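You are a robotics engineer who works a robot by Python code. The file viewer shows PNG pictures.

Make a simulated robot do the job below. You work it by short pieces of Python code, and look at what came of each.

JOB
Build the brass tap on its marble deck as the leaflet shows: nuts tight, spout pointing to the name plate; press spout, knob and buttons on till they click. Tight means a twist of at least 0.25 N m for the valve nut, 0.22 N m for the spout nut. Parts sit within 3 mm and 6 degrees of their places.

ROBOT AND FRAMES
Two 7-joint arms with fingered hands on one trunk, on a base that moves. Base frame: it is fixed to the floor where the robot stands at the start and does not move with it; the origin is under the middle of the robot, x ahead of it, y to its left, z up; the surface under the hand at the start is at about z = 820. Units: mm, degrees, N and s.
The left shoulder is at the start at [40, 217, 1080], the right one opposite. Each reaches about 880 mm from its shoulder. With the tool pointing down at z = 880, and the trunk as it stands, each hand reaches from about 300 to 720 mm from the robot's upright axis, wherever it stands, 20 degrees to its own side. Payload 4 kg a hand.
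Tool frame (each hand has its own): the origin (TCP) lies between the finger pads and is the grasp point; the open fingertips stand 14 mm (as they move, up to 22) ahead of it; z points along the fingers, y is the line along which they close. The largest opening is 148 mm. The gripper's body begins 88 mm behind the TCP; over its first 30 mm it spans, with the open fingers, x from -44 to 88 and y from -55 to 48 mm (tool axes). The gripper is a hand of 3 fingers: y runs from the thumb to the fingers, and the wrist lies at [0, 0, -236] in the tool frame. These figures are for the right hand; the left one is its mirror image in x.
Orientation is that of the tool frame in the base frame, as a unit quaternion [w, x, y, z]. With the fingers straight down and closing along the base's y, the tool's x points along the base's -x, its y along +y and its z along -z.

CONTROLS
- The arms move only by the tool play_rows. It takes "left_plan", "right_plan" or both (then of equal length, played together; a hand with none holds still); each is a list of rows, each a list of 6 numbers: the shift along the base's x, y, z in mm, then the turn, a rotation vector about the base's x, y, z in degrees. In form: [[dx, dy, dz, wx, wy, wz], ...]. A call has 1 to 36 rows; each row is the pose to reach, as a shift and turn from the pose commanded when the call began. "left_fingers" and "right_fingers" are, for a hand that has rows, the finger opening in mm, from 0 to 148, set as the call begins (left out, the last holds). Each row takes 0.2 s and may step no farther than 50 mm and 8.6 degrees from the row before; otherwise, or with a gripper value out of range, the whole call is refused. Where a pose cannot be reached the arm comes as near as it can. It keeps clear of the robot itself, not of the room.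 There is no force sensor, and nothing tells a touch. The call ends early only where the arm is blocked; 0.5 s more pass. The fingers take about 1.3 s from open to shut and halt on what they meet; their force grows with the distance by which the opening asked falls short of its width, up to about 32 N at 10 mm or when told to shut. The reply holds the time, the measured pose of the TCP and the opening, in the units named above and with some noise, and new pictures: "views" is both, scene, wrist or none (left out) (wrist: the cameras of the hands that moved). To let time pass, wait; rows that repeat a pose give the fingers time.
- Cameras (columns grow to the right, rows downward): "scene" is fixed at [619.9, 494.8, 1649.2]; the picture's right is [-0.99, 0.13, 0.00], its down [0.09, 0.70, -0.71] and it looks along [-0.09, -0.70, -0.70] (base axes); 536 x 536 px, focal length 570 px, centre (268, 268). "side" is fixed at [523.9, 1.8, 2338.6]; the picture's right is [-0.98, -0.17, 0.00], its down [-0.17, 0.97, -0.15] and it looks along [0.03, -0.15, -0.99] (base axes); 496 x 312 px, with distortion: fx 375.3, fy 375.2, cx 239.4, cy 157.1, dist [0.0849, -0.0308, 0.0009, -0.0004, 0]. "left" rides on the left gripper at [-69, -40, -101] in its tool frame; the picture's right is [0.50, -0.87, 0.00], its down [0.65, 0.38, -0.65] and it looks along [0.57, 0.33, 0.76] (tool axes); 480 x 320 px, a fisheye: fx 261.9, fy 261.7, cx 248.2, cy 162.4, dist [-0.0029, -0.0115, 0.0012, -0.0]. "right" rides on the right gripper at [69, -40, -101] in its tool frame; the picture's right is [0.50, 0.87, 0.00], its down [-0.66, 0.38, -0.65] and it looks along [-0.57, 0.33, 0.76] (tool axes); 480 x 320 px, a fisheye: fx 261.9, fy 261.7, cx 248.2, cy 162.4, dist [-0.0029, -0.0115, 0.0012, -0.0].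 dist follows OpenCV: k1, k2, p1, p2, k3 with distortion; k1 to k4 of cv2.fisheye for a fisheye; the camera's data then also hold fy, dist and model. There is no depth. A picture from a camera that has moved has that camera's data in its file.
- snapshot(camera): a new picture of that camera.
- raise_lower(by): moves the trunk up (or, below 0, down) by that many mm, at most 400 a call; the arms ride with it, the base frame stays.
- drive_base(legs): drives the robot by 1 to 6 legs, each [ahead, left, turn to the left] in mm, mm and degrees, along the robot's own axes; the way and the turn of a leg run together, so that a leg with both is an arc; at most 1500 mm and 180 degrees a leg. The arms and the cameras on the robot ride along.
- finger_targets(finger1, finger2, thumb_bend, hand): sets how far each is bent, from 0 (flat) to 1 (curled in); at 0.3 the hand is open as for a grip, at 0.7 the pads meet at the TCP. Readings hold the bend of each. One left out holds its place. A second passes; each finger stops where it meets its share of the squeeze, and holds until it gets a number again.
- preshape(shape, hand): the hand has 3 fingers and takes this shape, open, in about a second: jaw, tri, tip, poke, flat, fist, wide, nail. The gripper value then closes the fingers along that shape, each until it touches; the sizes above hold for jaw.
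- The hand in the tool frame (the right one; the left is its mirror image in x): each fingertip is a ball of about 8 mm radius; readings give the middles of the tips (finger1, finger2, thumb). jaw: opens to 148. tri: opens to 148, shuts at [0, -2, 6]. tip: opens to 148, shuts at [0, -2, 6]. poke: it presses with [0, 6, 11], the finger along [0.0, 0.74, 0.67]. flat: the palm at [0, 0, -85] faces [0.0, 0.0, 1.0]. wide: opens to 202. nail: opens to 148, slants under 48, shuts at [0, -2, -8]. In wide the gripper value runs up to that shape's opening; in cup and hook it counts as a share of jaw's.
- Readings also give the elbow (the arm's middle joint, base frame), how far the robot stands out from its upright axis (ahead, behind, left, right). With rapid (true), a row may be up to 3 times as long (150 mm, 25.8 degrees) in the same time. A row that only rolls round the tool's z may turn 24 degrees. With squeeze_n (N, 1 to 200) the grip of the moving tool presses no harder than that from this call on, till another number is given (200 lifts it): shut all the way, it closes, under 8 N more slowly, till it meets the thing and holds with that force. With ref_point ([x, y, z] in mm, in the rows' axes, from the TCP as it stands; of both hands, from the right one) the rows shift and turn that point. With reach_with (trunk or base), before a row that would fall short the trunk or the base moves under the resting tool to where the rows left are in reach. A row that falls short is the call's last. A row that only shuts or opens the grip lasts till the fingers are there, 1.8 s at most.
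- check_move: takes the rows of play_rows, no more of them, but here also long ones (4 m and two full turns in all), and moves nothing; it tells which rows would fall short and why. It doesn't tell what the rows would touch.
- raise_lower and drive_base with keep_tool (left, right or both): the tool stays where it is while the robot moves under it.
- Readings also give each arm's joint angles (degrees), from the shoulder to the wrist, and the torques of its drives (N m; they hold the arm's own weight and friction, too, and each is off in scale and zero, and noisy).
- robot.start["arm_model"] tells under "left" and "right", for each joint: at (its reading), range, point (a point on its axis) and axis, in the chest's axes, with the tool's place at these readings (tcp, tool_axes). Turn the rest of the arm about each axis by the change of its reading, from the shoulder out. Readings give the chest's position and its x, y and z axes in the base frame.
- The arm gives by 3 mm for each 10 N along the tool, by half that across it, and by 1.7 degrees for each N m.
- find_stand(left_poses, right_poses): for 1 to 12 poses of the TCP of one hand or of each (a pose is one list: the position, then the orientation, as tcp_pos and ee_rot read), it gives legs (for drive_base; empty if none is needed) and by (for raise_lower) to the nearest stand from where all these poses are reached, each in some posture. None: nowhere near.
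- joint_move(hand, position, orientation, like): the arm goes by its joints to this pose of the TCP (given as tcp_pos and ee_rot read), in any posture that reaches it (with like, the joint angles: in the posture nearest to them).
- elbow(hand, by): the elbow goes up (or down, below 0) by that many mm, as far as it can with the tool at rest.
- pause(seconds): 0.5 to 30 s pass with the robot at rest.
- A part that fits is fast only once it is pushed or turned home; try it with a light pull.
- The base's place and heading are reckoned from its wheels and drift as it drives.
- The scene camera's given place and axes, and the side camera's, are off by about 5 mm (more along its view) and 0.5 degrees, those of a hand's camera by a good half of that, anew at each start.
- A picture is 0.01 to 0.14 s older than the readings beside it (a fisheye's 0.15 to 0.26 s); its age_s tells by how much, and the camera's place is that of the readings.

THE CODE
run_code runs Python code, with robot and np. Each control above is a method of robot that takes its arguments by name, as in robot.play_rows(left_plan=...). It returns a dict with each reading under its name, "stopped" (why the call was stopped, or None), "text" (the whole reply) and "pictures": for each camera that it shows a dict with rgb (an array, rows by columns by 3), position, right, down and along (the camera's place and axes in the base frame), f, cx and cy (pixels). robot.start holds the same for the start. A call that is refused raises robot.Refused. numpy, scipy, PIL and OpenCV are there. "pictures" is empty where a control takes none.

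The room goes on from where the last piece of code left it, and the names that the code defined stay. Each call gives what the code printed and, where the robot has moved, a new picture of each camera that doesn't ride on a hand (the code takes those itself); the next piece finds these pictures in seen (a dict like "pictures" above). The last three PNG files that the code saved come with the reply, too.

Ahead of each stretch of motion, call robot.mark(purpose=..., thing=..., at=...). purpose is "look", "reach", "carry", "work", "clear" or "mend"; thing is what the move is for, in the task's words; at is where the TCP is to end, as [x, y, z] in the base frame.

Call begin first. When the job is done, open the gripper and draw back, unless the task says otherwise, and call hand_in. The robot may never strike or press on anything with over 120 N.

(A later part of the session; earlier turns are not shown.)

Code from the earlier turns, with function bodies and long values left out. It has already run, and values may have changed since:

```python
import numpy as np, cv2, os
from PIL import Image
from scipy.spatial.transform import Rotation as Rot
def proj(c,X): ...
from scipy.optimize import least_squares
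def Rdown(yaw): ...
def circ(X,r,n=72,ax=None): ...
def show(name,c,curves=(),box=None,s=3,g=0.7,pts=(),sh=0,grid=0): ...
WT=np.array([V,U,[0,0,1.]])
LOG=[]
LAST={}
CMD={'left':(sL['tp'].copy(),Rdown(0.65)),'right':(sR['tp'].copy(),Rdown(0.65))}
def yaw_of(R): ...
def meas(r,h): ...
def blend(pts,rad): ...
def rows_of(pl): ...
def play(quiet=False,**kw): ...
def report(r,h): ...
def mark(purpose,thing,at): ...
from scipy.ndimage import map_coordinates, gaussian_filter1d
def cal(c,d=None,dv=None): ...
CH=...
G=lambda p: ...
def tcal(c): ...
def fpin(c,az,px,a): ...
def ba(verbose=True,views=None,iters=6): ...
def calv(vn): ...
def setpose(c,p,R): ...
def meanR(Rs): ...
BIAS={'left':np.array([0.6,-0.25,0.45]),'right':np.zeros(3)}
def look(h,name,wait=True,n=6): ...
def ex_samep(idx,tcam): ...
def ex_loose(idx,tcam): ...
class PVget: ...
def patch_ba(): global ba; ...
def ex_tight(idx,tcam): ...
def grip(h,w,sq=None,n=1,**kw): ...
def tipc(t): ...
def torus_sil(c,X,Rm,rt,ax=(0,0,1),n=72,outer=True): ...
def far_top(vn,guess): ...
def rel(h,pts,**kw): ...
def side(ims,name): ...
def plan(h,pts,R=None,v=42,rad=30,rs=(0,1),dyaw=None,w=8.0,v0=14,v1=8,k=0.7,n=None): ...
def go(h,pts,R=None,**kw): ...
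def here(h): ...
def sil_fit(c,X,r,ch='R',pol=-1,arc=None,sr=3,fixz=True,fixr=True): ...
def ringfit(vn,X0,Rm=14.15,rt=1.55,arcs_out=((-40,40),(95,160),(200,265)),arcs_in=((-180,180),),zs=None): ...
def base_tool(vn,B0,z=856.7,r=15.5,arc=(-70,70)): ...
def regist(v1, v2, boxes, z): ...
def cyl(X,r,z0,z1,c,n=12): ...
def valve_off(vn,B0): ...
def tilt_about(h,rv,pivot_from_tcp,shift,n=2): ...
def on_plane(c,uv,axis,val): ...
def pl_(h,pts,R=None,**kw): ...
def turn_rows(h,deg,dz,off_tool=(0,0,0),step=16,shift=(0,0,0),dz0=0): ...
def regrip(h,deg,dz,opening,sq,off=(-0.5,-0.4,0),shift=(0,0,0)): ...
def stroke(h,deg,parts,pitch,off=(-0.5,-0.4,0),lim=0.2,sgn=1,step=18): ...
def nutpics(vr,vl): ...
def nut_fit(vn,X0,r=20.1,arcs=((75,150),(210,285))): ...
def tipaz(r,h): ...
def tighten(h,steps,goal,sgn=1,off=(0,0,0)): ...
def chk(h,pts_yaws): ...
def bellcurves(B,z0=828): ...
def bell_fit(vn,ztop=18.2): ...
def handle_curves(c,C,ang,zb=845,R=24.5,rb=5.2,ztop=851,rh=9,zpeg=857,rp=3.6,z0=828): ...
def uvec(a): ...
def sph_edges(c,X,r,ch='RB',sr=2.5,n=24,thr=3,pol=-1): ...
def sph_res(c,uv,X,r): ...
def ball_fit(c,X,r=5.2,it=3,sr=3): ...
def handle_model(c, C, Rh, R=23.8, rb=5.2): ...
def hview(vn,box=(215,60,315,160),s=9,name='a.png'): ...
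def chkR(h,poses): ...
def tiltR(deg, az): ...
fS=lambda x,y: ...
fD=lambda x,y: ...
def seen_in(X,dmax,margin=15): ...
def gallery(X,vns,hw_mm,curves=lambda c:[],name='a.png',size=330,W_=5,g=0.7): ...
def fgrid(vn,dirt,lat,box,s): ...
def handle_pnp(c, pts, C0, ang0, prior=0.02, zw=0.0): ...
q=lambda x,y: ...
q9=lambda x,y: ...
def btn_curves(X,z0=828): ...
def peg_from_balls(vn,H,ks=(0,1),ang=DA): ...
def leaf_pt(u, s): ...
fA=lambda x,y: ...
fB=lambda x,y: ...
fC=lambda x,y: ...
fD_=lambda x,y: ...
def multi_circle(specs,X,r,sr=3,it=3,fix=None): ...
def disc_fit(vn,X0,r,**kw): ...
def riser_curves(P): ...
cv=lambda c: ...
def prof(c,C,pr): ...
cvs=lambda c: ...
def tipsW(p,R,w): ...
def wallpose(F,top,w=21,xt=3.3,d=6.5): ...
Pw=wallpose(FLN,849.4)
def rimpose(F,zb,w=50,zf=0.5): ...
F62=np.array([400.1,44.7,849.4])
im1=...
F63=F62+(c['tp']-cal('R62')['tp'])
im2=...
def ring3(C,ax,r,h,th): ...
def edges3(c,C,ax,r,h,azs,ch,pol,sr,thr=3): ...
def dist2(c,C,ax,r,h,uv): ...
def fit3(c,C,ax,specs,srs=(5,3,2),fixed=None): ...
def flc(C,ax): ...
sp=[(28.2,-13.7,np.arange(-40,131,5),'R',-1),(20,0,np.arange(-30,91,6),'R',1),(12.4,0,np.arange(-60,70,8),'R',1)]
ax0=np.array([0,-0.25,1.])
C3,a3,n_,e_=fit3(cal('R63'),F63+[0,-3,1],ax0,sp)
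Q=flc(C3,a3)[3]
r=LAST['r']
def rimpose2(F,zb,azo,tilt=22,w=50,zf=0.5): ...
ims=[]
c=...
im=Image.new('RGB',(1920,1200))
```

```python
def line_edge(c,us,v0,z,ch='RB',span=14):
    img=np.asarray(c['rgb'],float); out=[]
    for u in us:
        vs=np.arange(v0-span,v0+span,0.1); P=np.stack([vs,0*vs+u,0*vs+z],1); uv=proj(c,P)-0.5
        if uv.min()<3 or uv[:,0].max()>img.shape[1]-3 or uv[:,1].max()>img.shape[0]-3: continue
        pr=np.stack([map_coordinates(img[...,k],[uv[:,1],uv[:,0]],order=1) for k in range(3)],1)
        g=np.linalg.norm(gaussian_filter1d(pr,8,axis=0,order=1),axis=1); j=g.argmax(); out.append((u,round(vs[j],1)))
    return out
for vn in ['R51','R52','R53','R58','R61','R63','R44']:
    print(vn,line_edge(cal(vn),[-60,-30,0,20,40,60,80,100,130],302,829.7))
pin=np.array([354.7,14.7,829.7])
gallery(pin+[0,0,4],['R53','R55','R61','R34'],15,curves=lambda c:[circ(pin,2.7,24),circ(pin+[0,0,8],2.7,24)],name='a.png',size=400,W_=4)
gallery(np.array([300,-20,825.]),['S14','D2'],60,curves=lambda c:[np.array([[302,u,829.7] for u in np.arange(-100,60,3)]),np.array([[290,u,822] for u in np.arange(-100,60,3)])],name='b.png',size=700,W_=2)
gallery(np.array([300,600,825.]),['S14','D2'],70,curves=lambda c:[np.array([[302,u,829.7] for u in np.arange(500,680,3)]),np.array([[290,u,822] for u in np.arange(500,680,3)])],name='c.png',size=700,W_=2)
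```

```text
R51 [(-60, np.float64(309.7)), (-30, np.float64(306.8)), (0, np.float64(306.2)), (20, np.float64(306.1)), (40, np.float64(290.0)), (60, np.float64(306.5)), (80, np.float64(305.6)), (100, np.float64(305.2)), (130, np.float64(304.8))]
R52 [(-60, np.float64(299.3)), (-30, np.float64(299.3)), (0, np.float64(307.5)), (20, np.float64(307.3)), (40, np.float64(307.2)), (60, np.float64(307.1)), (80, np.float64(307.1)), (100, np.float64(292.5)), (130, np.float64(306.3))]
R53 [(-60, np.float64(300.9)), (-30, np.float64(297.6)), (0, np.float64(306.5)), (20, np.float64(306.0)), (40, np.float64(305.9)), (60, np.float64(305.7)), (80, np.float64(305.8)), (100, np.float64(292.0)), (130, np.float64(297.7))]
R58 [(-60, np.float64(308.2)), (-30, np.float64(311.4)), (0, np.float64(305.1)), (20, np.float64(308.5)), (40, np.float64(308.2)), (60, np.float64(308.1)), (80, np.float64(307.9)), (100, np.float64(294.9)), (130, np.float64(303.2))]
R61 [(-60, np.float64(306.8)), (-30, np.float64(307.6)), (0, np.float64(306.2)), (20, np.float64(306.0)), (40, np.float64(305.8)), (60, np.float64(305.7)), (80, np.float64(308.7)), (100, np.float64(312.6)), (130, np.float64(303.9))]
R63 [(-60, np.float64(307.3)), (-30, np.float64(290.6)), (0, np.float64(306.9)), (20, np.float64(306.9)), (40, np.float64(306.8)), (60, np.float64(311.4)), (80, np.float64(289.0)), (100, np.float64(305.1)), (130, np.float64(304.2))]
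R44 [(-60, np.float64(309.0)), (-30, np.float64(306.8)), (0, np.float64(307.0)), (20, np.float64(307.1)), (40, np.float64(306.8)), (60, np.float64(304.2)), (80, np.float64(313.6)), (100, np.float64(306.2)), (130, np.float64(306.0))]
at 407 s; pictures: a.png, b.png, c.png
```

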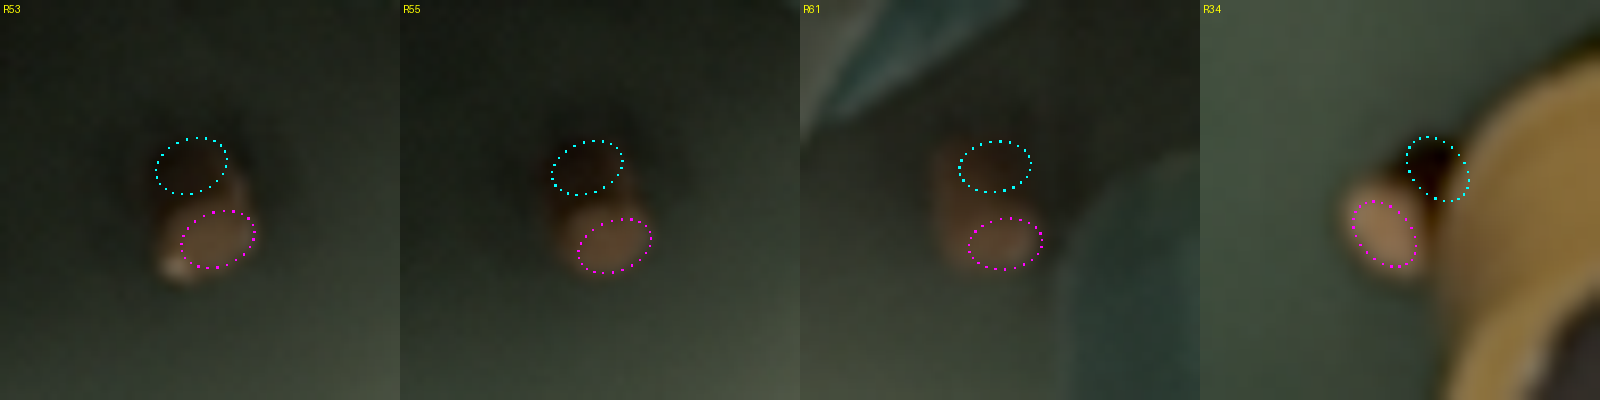

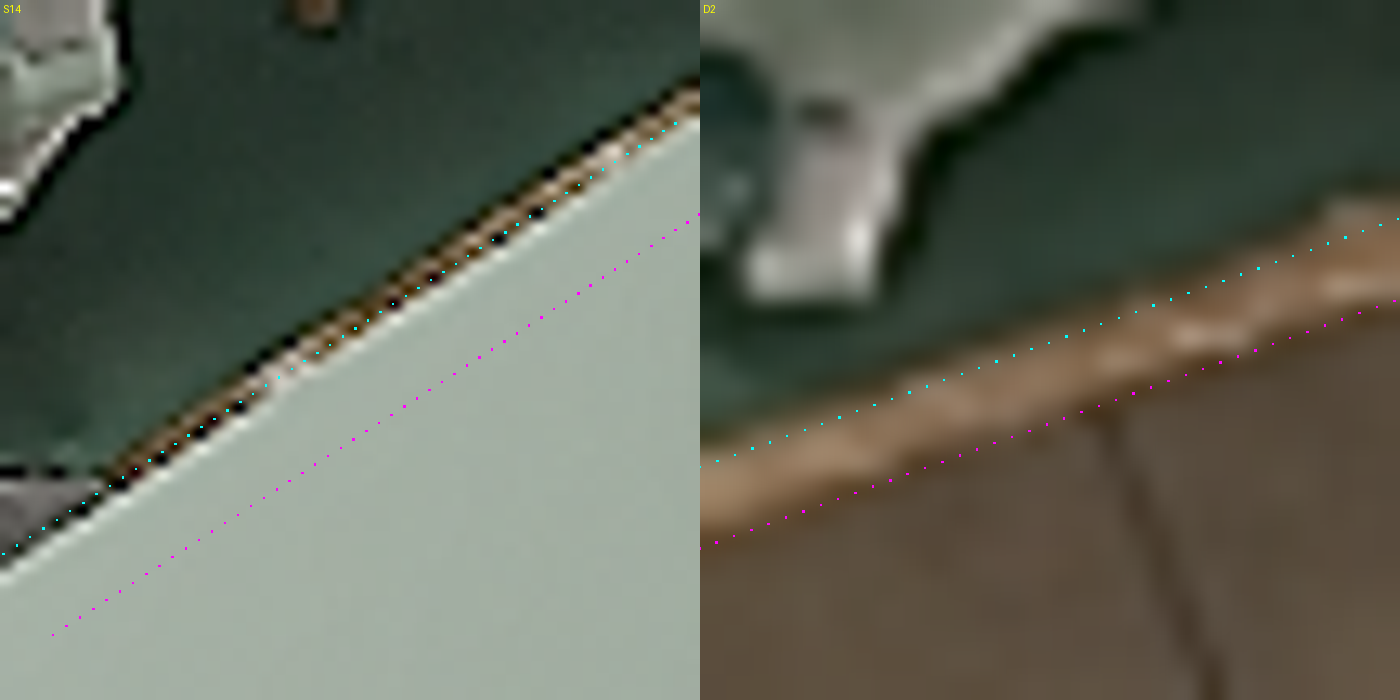

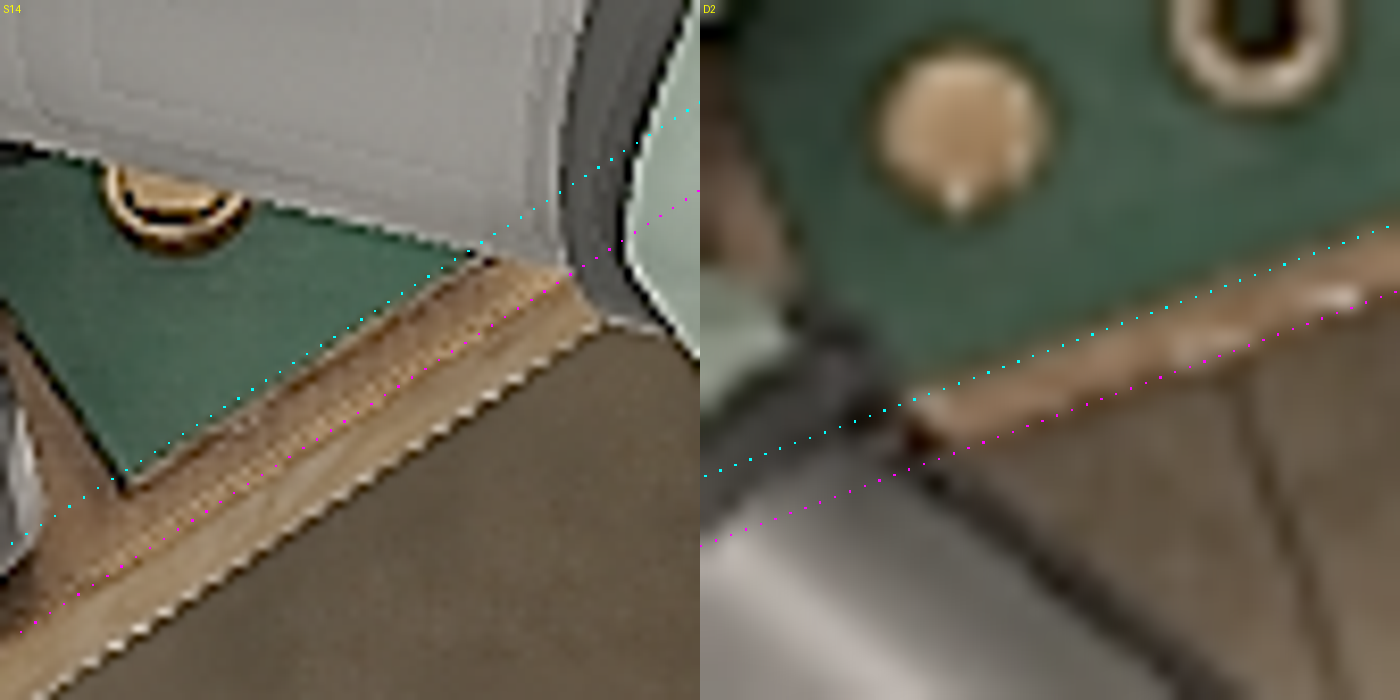

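```python
mark('mend','flange',Pw+[0,0,-1])
r=play(right=[(np.array([0,0,z]),np.zeros(3)) for z in (-2,-5,-7.5)],squeeze_n=20)
r=play(right=[(np.array([0,0.6,-1.0]),np.zeros(3))]*2,right_fingers=22,squeeze_n=14)
c=look('right','R64'); print(c['tips'])
print(fit3(cal('R64'),F62,[0,0,1],sp))
pL0,RL0=meas(LAST['r'],'left'); pR0,RR0=meas(LAST['r'],'right')
show('a.png',cal('R64'),curves=flc(F62,[0,0,1]),s=4,sh=0.5,box=(60,20,360,280),g=0.55)
```

```text
t=407.7 right p=[400.4  26.4 856.4] err=[-1.9  1.5  6.5] yaw=177.1 rerr=[-0.18 -0.32 -0.09] w=13.9 q=[102.0, 50.2, -104.4, 131.0, -125.3, 111.0, -42.6]
   tips=[[3.8, 4.8, 2.0], [-6.1, 5.4, 3.5], [-0.3, -12.1, 5.3]] tq=[8.76, -0.52, 1.7, -0.58, 0.36, 0.22, -0.12]
t=408.9 right p=[399.1  23.4 850.2] err=[-3.2 -2.1  1.3] yaw=176.9 rerr=[-0.04 -0.12 -0.27] w=23.3 q=[101.3, 50.4, -104.7, 131.2, -125.7, 110.5, -42.3]
   tips=[[17.0, 9.8, 6.1], [-16.6, 8.5, 5.9], [0.3, -20.0, 5.8]] tq=[13.34, -1.49, 5.61, -0.92, 0.08, -0.06, -0.08]
R64 tcp [399.59  24.13 850.92] err [-2.71 -1.42  2.  ] rerr [ 0.01 -0.04 -0.25] read-cam [ 1.65  0.15 -0.87] w 22.6
[[ 17.    9.8   6.1]
 [-16.6   8.5   5.9]
 [  0.3 -20.    5.8]]
(array([401.327,  46.326, 848.931]), array([ 0.032, -0.01 ,  0.999]), [33, 14, 12], np.float64(0.533546680342503))
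at 409 s; pictures: scene, side, a.png
```

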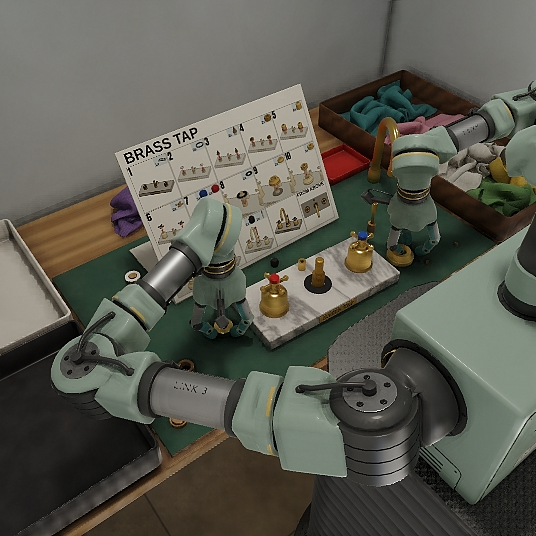

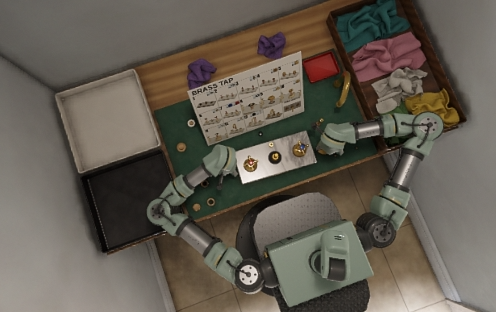

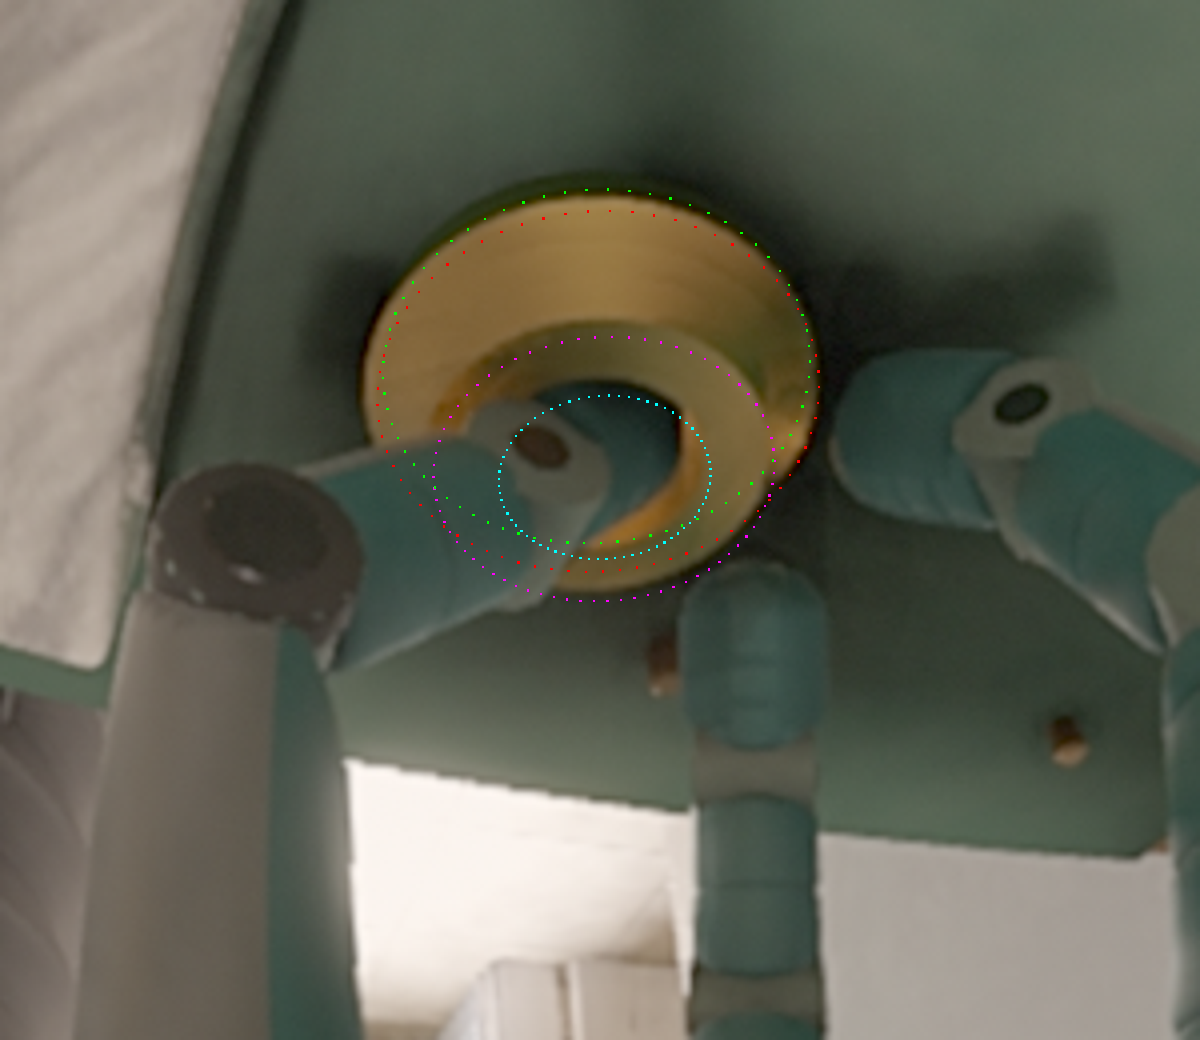

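```python
mark('mend','flange',here('right'))
r=robot.raise_lower(by=235,keep_tool='both'); LAST['r']=r; LOG.append(r)
print(r['stopped']); report(r,'right'); report(r,'left'); print(r['trunk travel left (down, up)'],WT@np.array(r['chest position']),WT@np.array(r['right_elbow']),WT@np.array(r['left_elbow']))
pL1,RL1=meas(r,'left'); pR1,RR1=meas(r,'right'); print(pL1-pL0,pR1-pR0)
c=look('right','R65',wait=False)
C3,a3,n_,e_=fit3(cal('R65'),np.array([401.3,46.3,849.4]),[0,0,1],sp); print(C3,a3,n_,e_)
show('a.png',cal('R65'),curves=flc(C3,a3),s=3,sh=0.5,g=0.55)
```

```text
None
t=413.5 right p=[398.6  24.8 850. ] err=[-3.7 -0.8  1.1] yaw=176.9 rerr=[ 0.06 -0.07 -0.27] w=22.5 q=[72.0, 44.0, -114.0, 114.5, -146.7, 87.9, -31.3]
   tips=[[17.0, 9.8, 6.1], [-16.6, 8.5, 5.9], [-0.6, -19.4, 6.0]] tq=[13.97, 2.27, 4.73, 1.93, 0.19, 0.07, -0.08]
t=413.5 left p=[456.4 449.6 844.8] err=[-0.9 -0.2  0.6] yaw=-179.9 rerr=[ 0.   -0.    0.09] w=30.4 q=[50.0, 35.3, -76.5, 101.3, -156.0, 103.3, 120.6]
   tips=[[-18.7, 10.9, 6.2], [19.9, 11.3, 4.6], [0.1, -22.0, 5.6]] tq=[15.04, 3.86, 6.73, 3.0, 0.05, 0.2, 0.11]
[-490.0, 16.0] [  29.222  274.821 1317.8  ] [ 333.092 -171.719 1219.3  ] [ 306.228  682.499 1118.3  ]
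[-1.451  0.484 -0.3  ] [-0.558  1.24  -0.2  ]
R65 tcp [399.17  24.95 850.31] err [-3.13 -0.59  1.39] rerr [ 0.07  0.   -0.25] read-cam [ 1.43  0.84 -0.19] w 22.5
[401.038  47.788 850.604] [0.046 0.004 0.999] [33, 16, 14] 0.4801142522972881
at 414 s; pictures: scene, side, a.png
```

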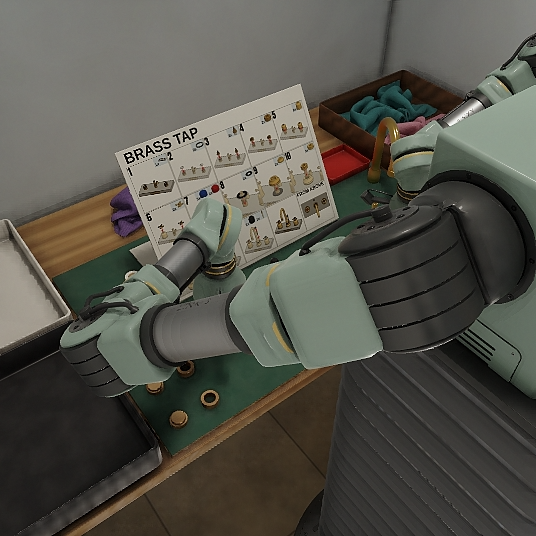

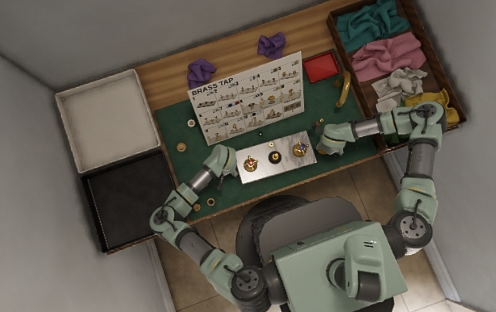

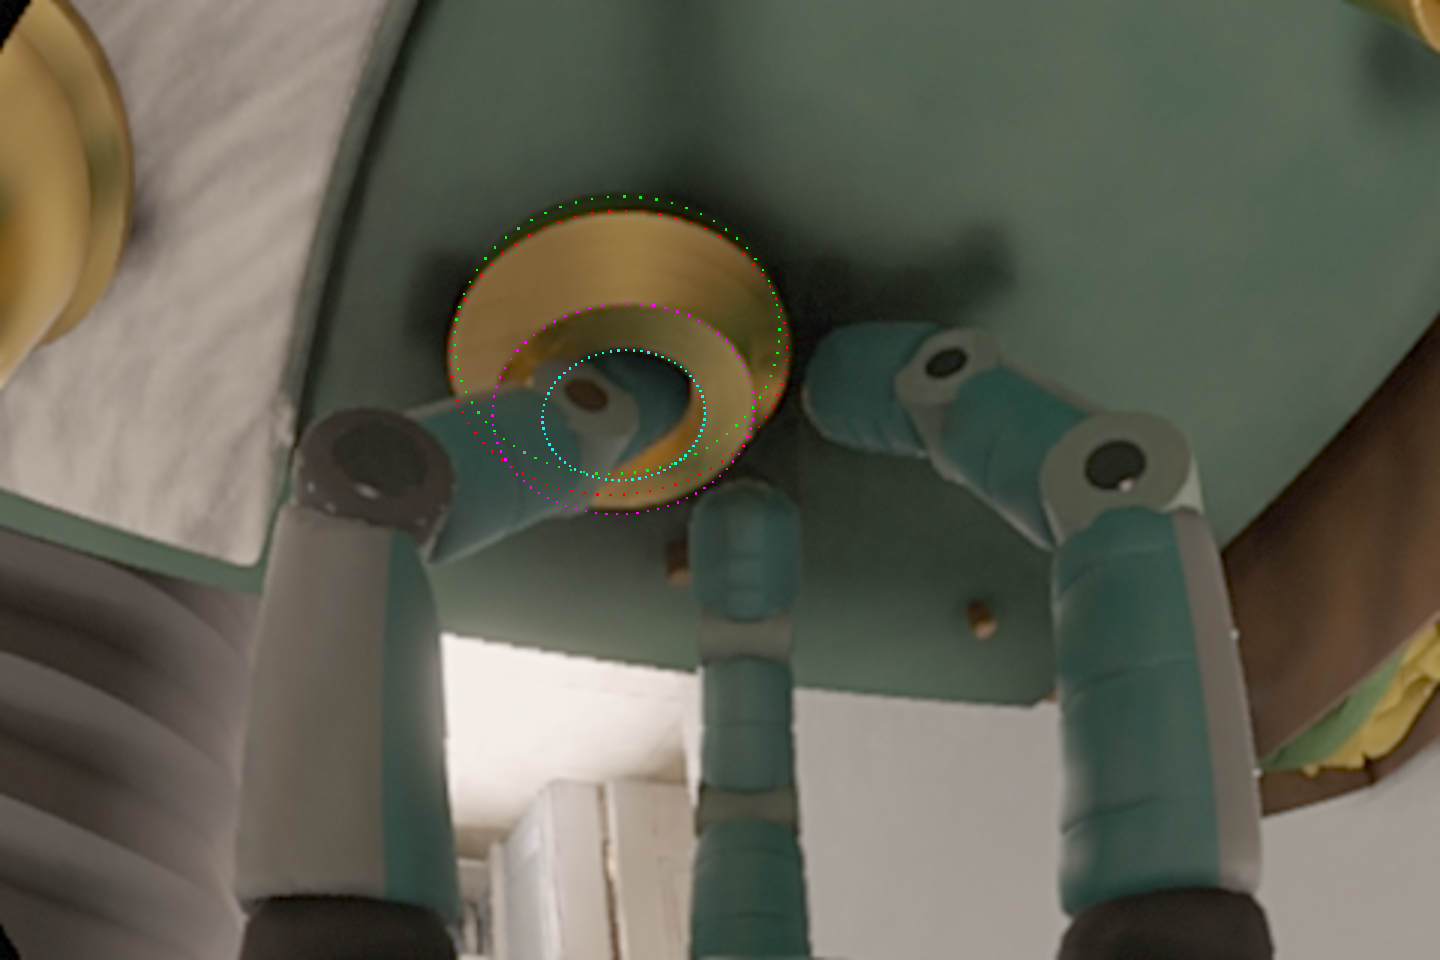

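```python
def drag_rows(T1,yaw0,yaw1,lean0,lean1,n,w=22,rs=(0.1,0.75)):
    p0,R0=CMD['right']; tt=np.array([0,-(w/2+8),6.]); T0=p0+R0@tt; pl=[]
    for i in range(1,n+1):
        s=i/n; f=0.5*s+0.5*(0.5-0.5*np.cos(np.pi*s)); g=np.clip((s-rs[0])/(rs[1]-rs[0]),0,1)
        y=yaw0+(yaw1-yaw0)*g; R=tiltR(lean0+(lean1-lean0)*s,y+90)@Rdown(y)
        p=T0+(np.array(T1)-BIAS['right']-T0)*f-R@tt
        pl.append((p-p0,Rot.from_matrix(R@R0.T).as_rotvec()))
    return pl
BIAS['right']=np.array([-2.2,-0.7,1.5])
T0=here('right')+CMD['right'][1]@np.array([0,-19,6.]); print(T0)
pl=drag_rows([312.5,52,T0[2]],177.2,90,10,8,18)
print(robot.check_move(right_plan=rows_of(pl))['text'])
P,R=rimpose2([313.8,52],829.7,180); print(chkR('right',[(CMD['right'][0]+BIAS['right']+pl[-1][0],Rot.from_rotvec(pl[-1][1]).as_matrix()@CMD['right'][1]),(P+[0,0,30],R),(P,R),(P+[0,0,60],R),(P+[40,30,130],R)]))
```

```text
[400.963  42.496 841.213]
every row is in reach
right fingertips at the last pose, as now bent (base frame): [[171.0, -228.0, 845.0], [201.0, -212.0, 844.0], [200.0, -245.0, 840.0]]
right hand would fall short: row 2, 3, 4, 5 (row 2: joint 5 at its end (1 is at the shoulder); short by 16.0 mm and 20.0 degrees; the last pose is in reach with the trunk moved by -350.0 mm; with reach_with the robot looks for a place from which the rows are in reach)
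right fingertips at the last pose, as now bent (base frame): [[225.0, -263.0, 962.0], [255.0, -247.0, 962.0], [253.0, -278.0, 973.0]]
at 414 s; pictures: scene, side
```

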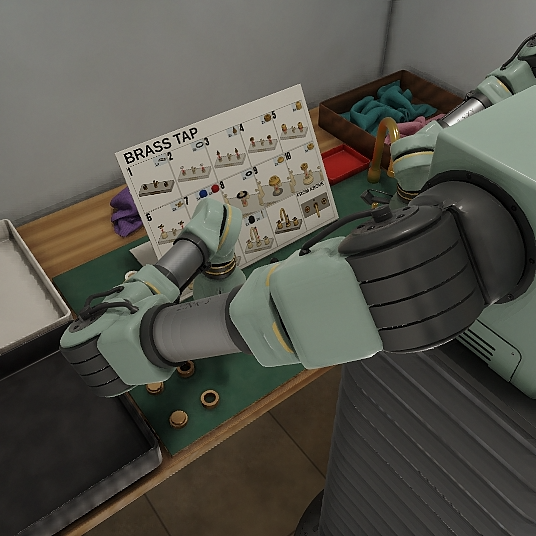

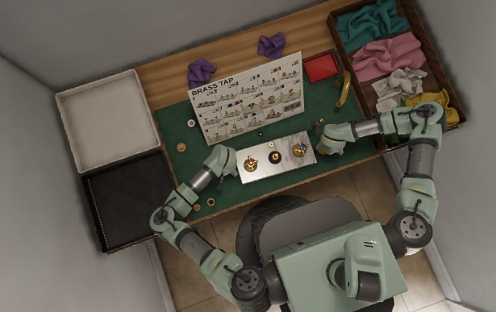

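```python
AM=robot.start['arm_model']
def fkT(h,q,r=None,dz=0):
    r=r or LAST['r']; m=AM[h]; Rm=np.eye(3); t=np.zeros(3); pts=[]
    for i in range(7):
        a=np.array(m['axis'][i]); p=np.array(m['point'][i]); pts.append(Rm@p+t)
        Ri=Rot.from_rotvec(a*np.radians(q[i]-m['at'][i])).as_matrix(); t=Rm@(p-Ri@p)+t; Rm=Rm@Ri
    C=WT@np.array(r['chest axes']).T; c0=WT@np.array(r['chest position'])+[0,0,dz]
    return C@(Rm@np.array(m['tcp'])+t)+c0, C@Rm@np.array(m['tool_axes']).T, [C@p+c0 for p in pts]
q=np.array(LAST['r']['right_joint angles']); p_,R_,pts=fkT('right',q); print(p_,yaw_of(R_),pts[3],WT@np.array(LAST['r']['right_elbow']))
def ikT(h,P,R,q0,q2=None,dz=0):
    def f(q):
        p,Rm,_=fkT(h,q,dz=dz); e=np.r_[p-P,300*Rot.from_matrix(Rm@R.T).as_rotvec()]
        return np.r_[e,(q[1]-q2) if q2 is not None else 0,1e-3*(q-q0)]
    s=least_squares(f,q0); return s.x,np.abs(s.fun[:7]).max(),fkT(h,s.x,dz=dz)[2][3]
for tilt in (16,22):
  for u in (52,-27):
    P,R=rimpose2([313.8,u],829.7,180,tilt=tilt); qq=np.array([60,44,-114,135,-150,80,50.])
    print('tilt',tilt,'u',u)
    for q2 in (0,15,30,45,60,75,90):
        x,e,el=ikT('right',P,R,qq,q2); print('  ',q2,x.round(0),round(e,1),el.round(0))
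```

```text
[396.383  22.74  852.825] 176.94866864584674 [ 333.099 -172.742 1219.871] [ 333.092 -171.719 1219.3  ]
tilt 16 u 52
   0 [  88.    0. -182.  136. -203.   75.  161.] 0.0 [ 430.   61. 1275.]
   15 [  87.   15. -170.  136. -196.   76.  140.] 0.0 [ 419.  -28. 1270.]
   30 [  82.   30. -156.  136. -191.   80.  117.] 0.0 [ 384. -110. 1246.]
   45 [  69.   45. -134.  136. -189.   87.   91.] 0.0 [ 317. -182. 1201.]
   60 [  35.   55.  -90.  136. -191.   98.   58.] 5.4 [ 206. -220. 1125.]
   75 [  35.   55.  -90.  136. -190.   97.   58.] 19.6 [ 203. -224. 1129.]
   90 [  35.   56.  -90.  136. -189.   96.   58.] 33.8 [ 201. -227. 1132.]
tilt 16 u -27
   0 [  85.    0. -200.  133. -223.   79.  174.] 0.0 [ 428.   52. 1262.]
   15 [  89.   15. -189.  133. -214.   71.  156.] 0.0 [ 419.  -37. 1285.]
   30 [  90.   30. -177.  133. -204.   67.  136.] 0.0 [ 385. -120. 1289.]
   45 [  87.   45. -163.  133. -195.   67.  113.] 0.0 [ 331. -191. 1276.]
   60 [  74.   60. -139.  133. -186.   71.   87.] 0.0 [ 255. -246. 1240.]
   75 [  35.   68.  -90.  133. -181.   79.   60.] 6.6 [ 163. -269. 1185.]
   90 [  35.   69.  -90.  134. -181.   78.   60.] 20.9 [ 161. -271. 1189.]
tilt 22 u 52
   0 [  84.    0. -182.  138. -208.   90.  155.] 0.0 [ 426.   61. 1248.]
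   15 [  83.   15. -170.  138. -205.   90.  136.] 0.0 [ 415.  -28. 1244.]
   30 [  78.   30. -157.  138. -203.   92.  115.] 0.0 [ 377. -111. 1224.]
   45 [  65.   45. -135.  138. -202.   95.   91.] 0.0 [ 308. -182. 1184.]
   60 [  31.   55.  -90.  138. -202.  100.   59.] 5.1 [ 189. -222. 1116.]
   75 [  31.   56.  -90.  138. -201.   98.   59.] 19.3 [ 187. -225. 1120.]
   90 [  31.   57.  -90.  138. -201.   97.   60.] 33.4 [ 185. -229. 1124.]
tilt 22 u -27
   0 [  81.    0. -201.  135. -226.   93.  167.] 0.0 [ 423.   52. 1235.]
   15 [  85.   15. -189.  135. -220.   86.  151.] 0.0 [ 415.  -37. 1260.]
   30 [  86.   30. -178.  135. -214.   81.  134.] 0.0 [ 382. -120. 1267.]
   45 [  83.   45. -164.  135. -207.   77.  114.] 0.0 [ 328. -191. 1259.]
   60 [  71.   60. -141.  135. -200.   76.   91.] 0.0 [ 250. -247. 1230.]
   75 [  31.   69.  -90.  135. -193.   78.   65.] 6.0 [ 151. -271. 1182.]
   90 [  30.   70.  -90.  135. -192.   77.   65.] 20.2 [ 148. -273. 1185.]
at 414 s; pictures: none, as the robot has not moved
```

```python
lim=np.array(AM['right']['range'])
def best_ik(P,R,dz,q0,h='right'):
    lim=np.array(AM[h]['range'])
    def f(q):
        p,Rm,_=fkT(h,q,dz=dz); e=np.r_[p-P,300*Rot.from_matrix(Rm@R.T).as_rotvec()]
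        over=np.maximum(0,np.maximum(lim[:,0]+10-q,q-lim[:,1]+10))
        return np.r_[e,0.02*over,1e-4*(q-q0)]
    s=least_squares(f,q0,max_nfev=60); q=s.x
    return q,np.abs(s.fun[:6]).max(),np.min(np.minimum(q-lim[:,0],lim[:,1]-q))
for u in (52,-27,-110):
  for tilt in (14,20):
    P,R=rimpose2([313.8,u],829.7,180,tilt=tilt)
    for dz in (0,-50,-100,-150,-235,-330,-400,-450):
        q0=np.array([70+(-dz)*0.2,50,-120,135,-165-dz*0.15,90,70.])
        x,e,m=best_ik(P,R,dz,q0); print(u,tilt,dz,x.round(0),round(e,1),'margin',round(m,1))
```

```text
52 14 0 [  67.   47. -130.  135. -184.   86.   87.] 0.0 margin -20.2
52 14 -50 [  76.   47. -132.  143. -181.   90.   87.] 0.0 margin -16.8
52 14 -100 [  85.   48. -133.  150. -175.   93.   87.] 0.0 margin -11.1
52 14 -150 [  94.   49. -132.  156. -166.   94.   88.] 0.0 margin -11.9
52 14 -235 [  70.   54.  -71.  161. -154.  133.   53.] 0.0 margin -17.0
52 14 -330 [  86.   51.  -55.  158. -128.  139.   53.] 0.0 margin -13.7
52 14 -400 [ 142.   55. -107.  150.  -95.   96.   61.] 0.0 margin -6.2
52 14 -450 [ 160.   52. -119.  143.  -83.   92.   52.] 0.0 margin 0.9
52 20 0 [  64.   47. -131.  137. -197.   93.   88.] 0.0 margin -33.1
52 20 -50 [  71.   48. -132.  146. -195.   99.   85.] 0.0 margin -30.6
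52 20 -100 [  80.   48. -133.  153. -190.  103.   86.] 0.0 margin -25.8
52 20 -150 [  89.   48. -132.  160. -182.  105.   87.] 0.0 margin -17.5
52 20 -235 [ 106.   50. -120.  166. -155.  103.   87.] 0.0 margin -22.1
52 20 -330 [  99.   53.  -70.  163. -124.  124.   66.] 0.0 margin -18.9
52 20 -400 [ 133.   56.  -92.  155. -101.  104.   65.] 0.0 margin -10.8
52 20 -450 [ 160.   54. -115.  147.  -87.   92.   57.] 0.0 margin -3.4
-27 14 0 [  49.   67. -106.  133. -178.   76.   65.] 0.0 margin -14.4
-27 14 -50 [  55.   71. -105.  140. -174.   82.   61.] 0.0 margin -10.4
-27 14 -100 [  67.   74. -109.  147. -169.   87.   59.] 0.0 margin -4.6
-27 14 -150 [  93.   74. -126.  153. -160.   87.   61.] 0.0 margin -8.5
-27 14 -235 [  41.   74.  -38.  157. -148.  124.   32.] 0.0 margin -13.1
-27 14 -330 [  84.   76.  -57.  154. -123.  126.   35.] 0.0 margin -10.1
-27 14 -400 [ 160.   71. -127.  147. -100.  105.   37.] 0.0 margin -3.2
-27 14 -450 [ 160.   69. -117.  140.  -96.  114.   30.] 0.0 margin 3.5
-27 20 0 [  19.   68.  -74.  135. -188.   81.   56.] 0.1 margin -24.3
-27 20 -50 [  34.   72.  -85.  143. -185.   86.   58.] 0.0 margin -21.5
-27 20 -100 [  25.   75.  -66.  150. -180.   95.   49.] 0.0 margin -15.9
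-27 20 -150 [  55.   78.  -88.  156. -172.   97.   53.] 0.0 margin -12.0
-27 20 -235 [  34.   76.  -34.  162. -154.  121.   36.] 0.0 margin -17.6
-27 20 -330 [  81.   77.  -51.  159. -126.  124.   37.] 0.0 margin -14.8
-27 20 -400 [ 148.   76. -108.  151. -106.  111.   39.] 0.0 margin -7.5
-27 20 -450 [ 160.   72. -113.  145.  -99.  114.   33.] 0.0 margin -0.5
-110 14 0 [   9.   77.  -59.  126. -165.   64.   46.] 0.0 margin -1.2
-110 14 -50 [  12.   83.  -57.  133. -161.   68.   45.] 0.0 margin 3.0
-110 14 -100 [  36.   89.  -75.  139. -155.   70.   44.] 0.0 margin 4.8
-110 14 -150 [  92.   94. -119.  144. -147.   79.   36.] 0.0 margin 0.2
-110 14 -235 [  91.   97.  -95.  148. -133.   95.   24.] 0.0 margin -3.7
-110 14 -330 [ 109.   94.  -86.  145. -122.  118.   12.] 0.0 margin -1.2
-110 14 -400 [ 151.   89. -112.  139. -120.  133.    4.] 0.0 margin 4.8
-110 14 -450 [ 160.   84. -114.  133. -117.  139.   -0.] 0.0 margin 10.0
-110 20 0 [ -25.   68.  -20.  128. -172.   67.   35.] 0.0 margin -7.6
-110 20 -50 [  43.   86.  -96.  135. -174.   61.   60.] 0.0 margin -9.8
-110 20 -100 [  94.   92. -137.  142. -165.   66.   52.] 0.0 margin -1.3
-110 20 -150 [ 109.   99. -137.  147. -155.   78.   36.] 0.0 margin -2.7
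-110 20 -235 [  96.  101. -101.  151. -138.   91.   26.] 0.0 margin -7.2
-110 20 -330 [  95.   99.  -73.  149. -122.  109.   16.] 0.0 margin -5.0
-110 20 -400 [ 133.   92.  -91.  143. -120.  131.    6.] 0.0 margin 1.1
-110 20 -450 [ 160.   87. -110.  137. -119.  138.    1.] 0.0 margin 7.2
at 414 s; pictures: none, as the robot has not moved
```

```python
A=103.
pin=np.array([355.0,15.3,829.7])
Fpre=pin-33.5*uvec(A); Ffin=pin-21*uvec(A); print(Fpre,Ffin)
Rp=Rdown(A+90)
Ppre=np.array([Fpre[0],Fpre[1],841.6+6])-26.5*uvec(A)
def rim3(Cb,ax,a,tilt=22,w=50,zf=0.3,sgn=-1):
    # Cb: centre of the flange's underside, ax: its axis, a: azimuth between the two low tips
    Rf=Rot.align_vectors([ax],[[0,0,1.]])[0].as_matrix()
    R0=tiltR(tilt,a+180)@Rdown(a+sgn*60+90); t=tipsW(np.zeros(3),R0,w); low=t[np.argsort(t[:,2])[:2]].mean(0)
    return Cb+Rf@(np.array([0,0,zf])+18.5*uvec(a)-low),Rf@R0
axp=tiltR(10,A)@np.array([0,0,1.]); print(axp)
Pg,Rg=rim3(Ffin+[0,0,4.9],axp,A); print(Pg,(tipsW(Pg,Rg,50)-Ffin).round(1))
Pz,Rz=rim3(np.array([425.7,250.5,865]),np.array([0,0,1.]),-2.8); print(Pz,(tipsW(Pz,Rz,50)-[425.7,250.5,865]).round(1))
Pm,Rm_=rim3(np.array([400,100,950]),np.array([0,0,1.]),60)
print(chkR('right',[(Ppre,Rp),(Ppre+12*uvec(A)+[0,0,6],Rp),(Pg+[0,0,30],Rg),(Pg,Rg),(Pg+[0,0,60],Rg),(Pm,Rm_),(Pz+[0,0,85],Rz),(Pz,Rz)]))
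q=np.array(LAST['r']['right_joint angles'])
for P,R in [(Ppre,Rp),(Pg,Rg),(Pm,Rm_),(Pz,Rz)]:
    for dz in (0,-120,-235): print(dz,best_ik(P,R,dz,q)[0].round(0))
```

```text
[362.536 -17.341 829.7  ] [359.724  -5.162 829.7  ]
[ 0.039 -0.169  0.985]
[358.987  -1.971 847.407] [[  6.8 -29.5  18.7]
 [-31.9  11.3   8.4]
 [ 23.8  24.1   8.4]]
[431.143 250.234 877.044] [[-27.4   1.3  18.8]
 [ 19.9  27.6   0.3]
 [ 17.1 -29.4   0.3]]
every row is in reach
right fingertips at the last pose, as now bent (base frame): [[422.0, -231.0, 878.0], [449.0, -248.0, 867.0], [419.0, -263.0, 867.0]]
0 [  72.   61. -116.  117. -140.   68.  -54.]
-120 [  86.   68. -111.  129. -132.   86.  -63.]
-235 [ 100.   71. -102.  134. -122.  104.  -73.]
0 [  77.   45. -127.  122. -154.   83.   26.]
-120 [  74.   55. -100.  136. -154.  113.    4.]
-235 [  82.   57.  -82.  141. -145.  134.   -9.]
0 [  74.   29.  -96.  110. -145.  129.   38.]
-120 [  89.   30.  -92.  116. -134.  137.   36.]
-235 [ 105.   30.  -91.  113. -123.  144.   29.]
0 [  54.   12.  -73.   79. -149.  124.   83.]
-120 [  62.   14.  -67.   90. -152.  143.   81.]
-235 [  75.   13.  -65.   93. -146.  154.   81.]
at 414 s; pictures: scene, side
```

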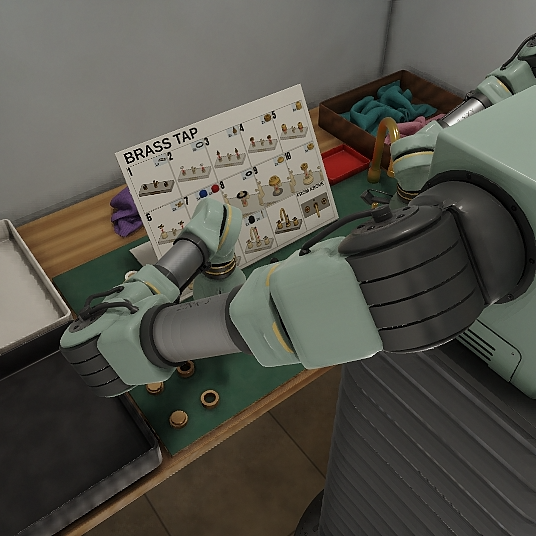

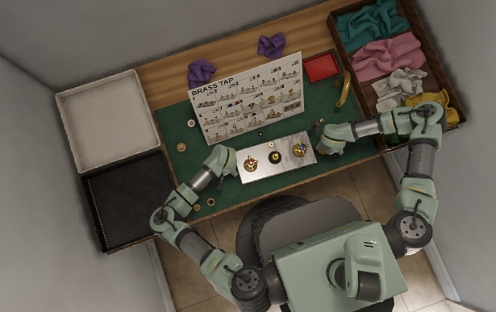

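```python
def drag2(pts,yaw0,yaw1,lean0,lean1,w0,w1,v=7):
    p0,R0=CMD['right']; t0=np.array([0,-(w0/2+8),6.]); T0=p0+R0@t0
    path=blend([T0]+[np.array(p,float)-BIAS['right'] for p in pts],15); s=np.r_[0,np.cumsum(np.linalg.norm(np.diff(path,axis=0),axis=1))]
    n=int(np.ceil(s[-1]/v))+2; pl=[]
    for i in range(1,n+1):
        x=i/n; f=0.6*x+0.4*(0.5-0.5*np.cos(np.pi*x)); g=min(1,x/0.35)
        y=yaw0+(yaw1-yaw0)*g; R=tiltR(lean0+(lean1-lean0)*min(1,x/0.6),y+90)@Rdown(y)
        tt=np.array([0,-((w0+(w1-w0)*min(1,i/1.))/2+8),6.])
        p=np.array([np.interp(f*s[-1],s,path[:,j]) for j in range(3)])-R@tt
        pl.append((p-p0,Rot.from_matrix(R@R0.T).as_rotvec()))
    return pl
T1=Fpre-4.0*uvec(A)+[-1.5,0,0]; T1[2]=841.8
pl=drag2([[392,6,842],[382,-18,842],T1],177.2,A+90,10,0,22,30)
mark('mend','flange',Ppre)
r=play(right=pl,right_fingers=30,squeeze_n=14)
c=look('right','R66'); print(c['tips'])
sp2=[(28.2,-13.7,np.arange(-30,141,5),'R',-1),(20,0,np.arange(-20,101,6),'R',1),(12.4,0,np.arange(-50,80,8),'R',1)]
C3,a3,n_,e_=fit3(cal('R66'),np.array([Fpre[0]+1,Fpre[1],849.4]),[0,0,1],sp2,srs=(7,4,2)); print(C3,a3,n_,e_)
tw=c['tp']+c['tips']@c['tR'].T; print((tw-C3).round(1))
show('a.png',cal('R66'),curves=flc(C3,a3)+[circ(pin+[0,0,8],3,24)],s=3,sh=0.5,g=0.55)
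```

```text
t=416.8 right p=[366.  -42.8 847.3] err=[-3.3  0.2  1. ] yaw=-166.9 rerr=[0.09 0.07 0.07] w=29.4 q=[71.3, 61.6, -115.6, 117.9, -140.5, 69.1, -54.1]
   tips=[[19.4, 12.4, 6.6], [-19.6, 10.9, 6.4], [0.0, -23.1, 6.2]] tq=[10.06, 3.95, 4.16, 1.84, 0.13, 0.16, -0.09]
R66 tcp [367.21 -42.7  847.97] err [-2.1   0.25  1.67] rerr [0.09 0.13 0.03] read-cam [ 0.27  0.92 -0.61] w 30.1
[[ 19.4  12.4   6.6]
 [-19.6  10.9   6.4]
 [  0.1 -22.6   6. ]]
[365.662 -17.087 850.41 ] [0.043 0.018 0.999] [33, 0, 17] 0.20689856764670067
[[ 23.2 -33.3  -9.1]
 [-15.1 -40.6  -8.8]
 [ -3.5  -3.6  -8.4]]
at 417 s; pictures: scene, side, a.png
```

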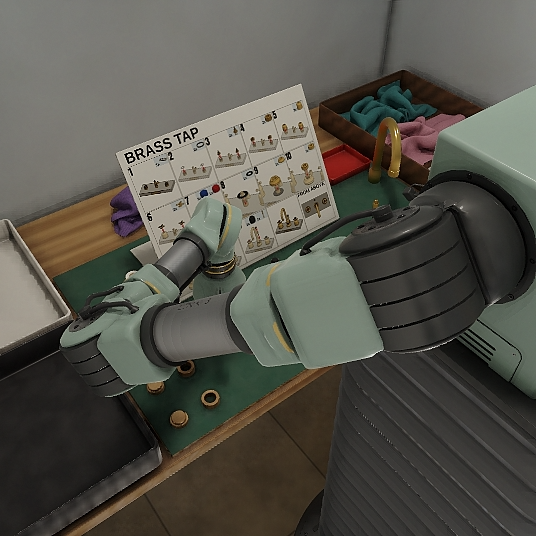

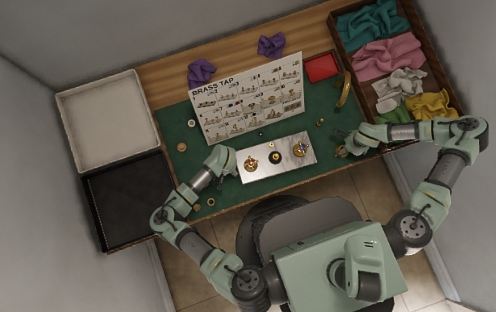

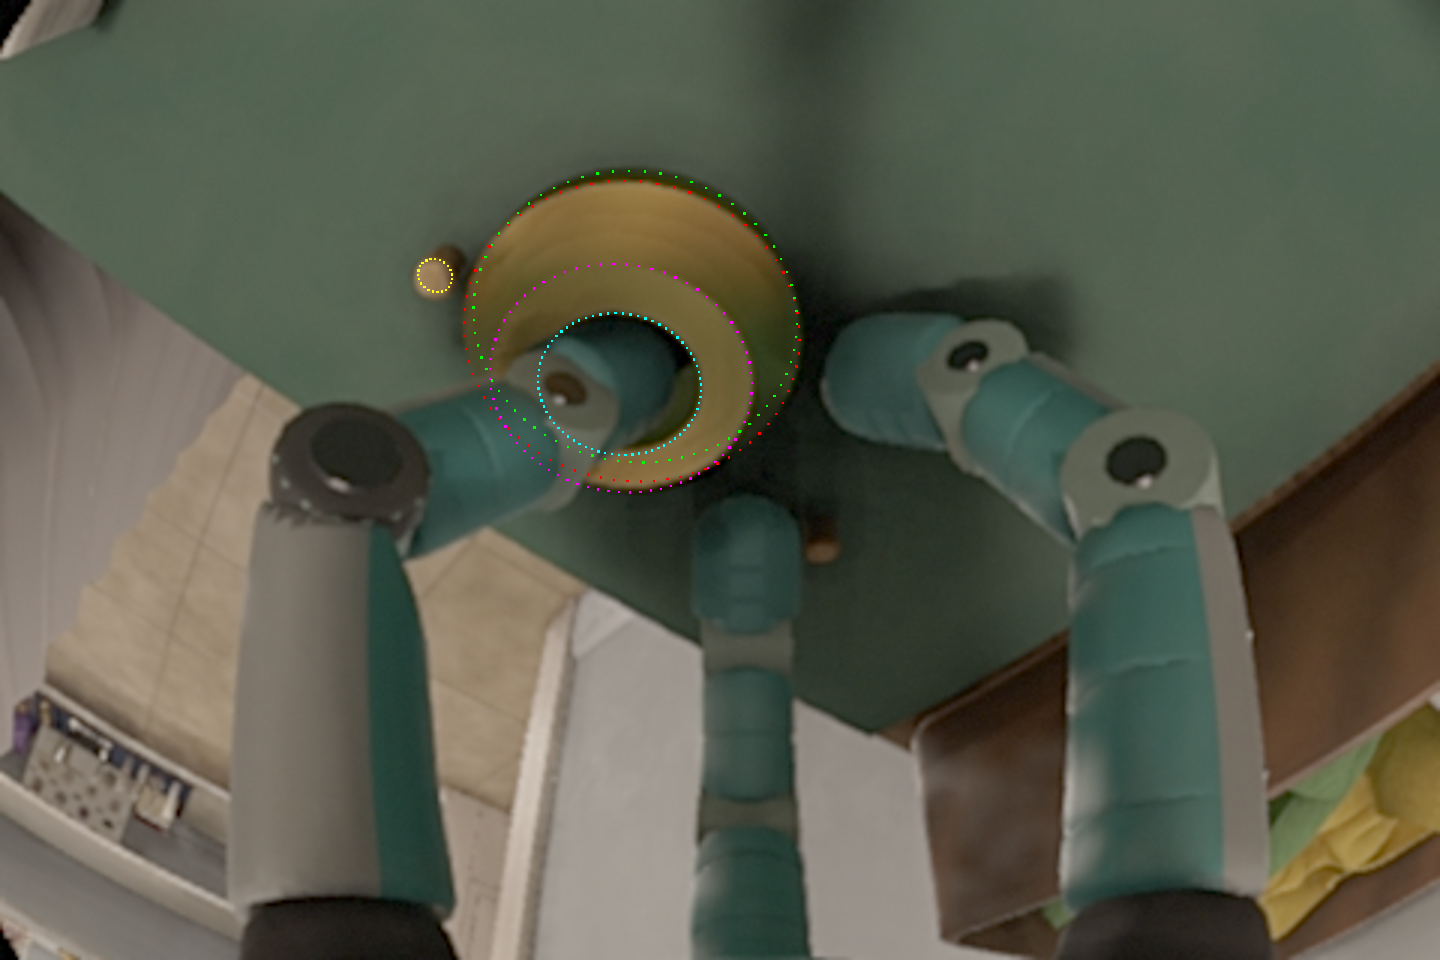

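```python
r=grip('right',0,14)
r=play(right=[(np.array([0,0,z]),np.zeros(3)) for z in (1.5,3.5,6.5)],squeeze_n=14)
c=look('right','R67'); print(c['tips'],LAST['r']['right_bend'])
ax0=tiltR(10,A)@np.array([0,0,1.])
sp3=[(28.2,-13.7,np.arange(-30,141,5),'R',-1),(12.4,0,np.arange(-50,80,8),'R',1)]
C3,a3,n_,e_=fit3(cal('R67'),np.array([364,-20,854.5]),ax0,sp3,srs=(7,4,2)); print(C3,a3,np.degrees(np.arccos(a3[2])),n_,e_)
Q=flc(C3,a3)[3]; print('lowest',Q[Q[:,2].argmin()].round(1),'highest',Q[Q[:,2].argmax()].round(1))
tw=c['tp']+c['tips']@c['tR'].T; d=tw-C3; print('axial',(d@a3).round(1),'radial',np.linalg.norm(d-np.outer(d@a3,a3),axis=1).round(1))
show('a.png',cal('R67'),curves=flc(C3,a3)+[circ(pin+[0,0,8],3,24)],s=6,sh=0.5,g=0.55,box=(110,30,340,210))
```

```text
t=419.2 right p=[366.1 -42.9 847.7] err=[-3.2  0.1  1.4] yaw=-167.0 rerr=[ 0.07 -0.09 -0.04] w=14.7 q=[71.4, 61.6, -115.6, 117.9, -140.5, 69.2, -54.0]
   tips=[[8.1, 5.9, 4.9], [-7.2, 5.0, 4.9], [-0.8, -18.8, 6.2]] tq=[10.71, 2.76, 4.38, 1.8, 0.05, -0.04, -0.08]
t=420.3 right p=[366.7 -43.2 853.5] err=[-2.6 -0.2  0.7] yaw=-166.9 rerr=[-0.   -0.    0.12] w=14.6 q=[72.1, 62.0, -115.6, 118.8, -140.4, 70.0, -54.3]
   tips=[[8.1, 5.9, 4.9], [-6.6, 4.9, 4.4], [0.3, -18.4, 4.7]] tq=[12.19, 3.8, 5.21, 1.93, 0.09, -0.02, -0.1]
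R67 tcp [367.2  -42.92 853.48] err [-2.11  0.03  0.68] rerr [-0.02  0.04  0.08] read-cam [1.59 0.54 0.37] w 15.3
[[  8.1   5.9   4.9]
 [ -6.6   4.9   4.4]
 [  0.3 -18.4   4.7]] [0.7, 0.7, 0.64]
[363.683 -18.887 858.92 ] [ 0.125 -0.064  0.99 ] 8.051922997746331 [35, 17] 0.3758524421461539
lowest [386.4 -29.7 835.5] highest [336.6  -4.5 843.4]
axial [-6.9 -8.  -9.7] radial [31.7 30.9  6.7]
at 421 s; pictures: scene, side, a.png
```

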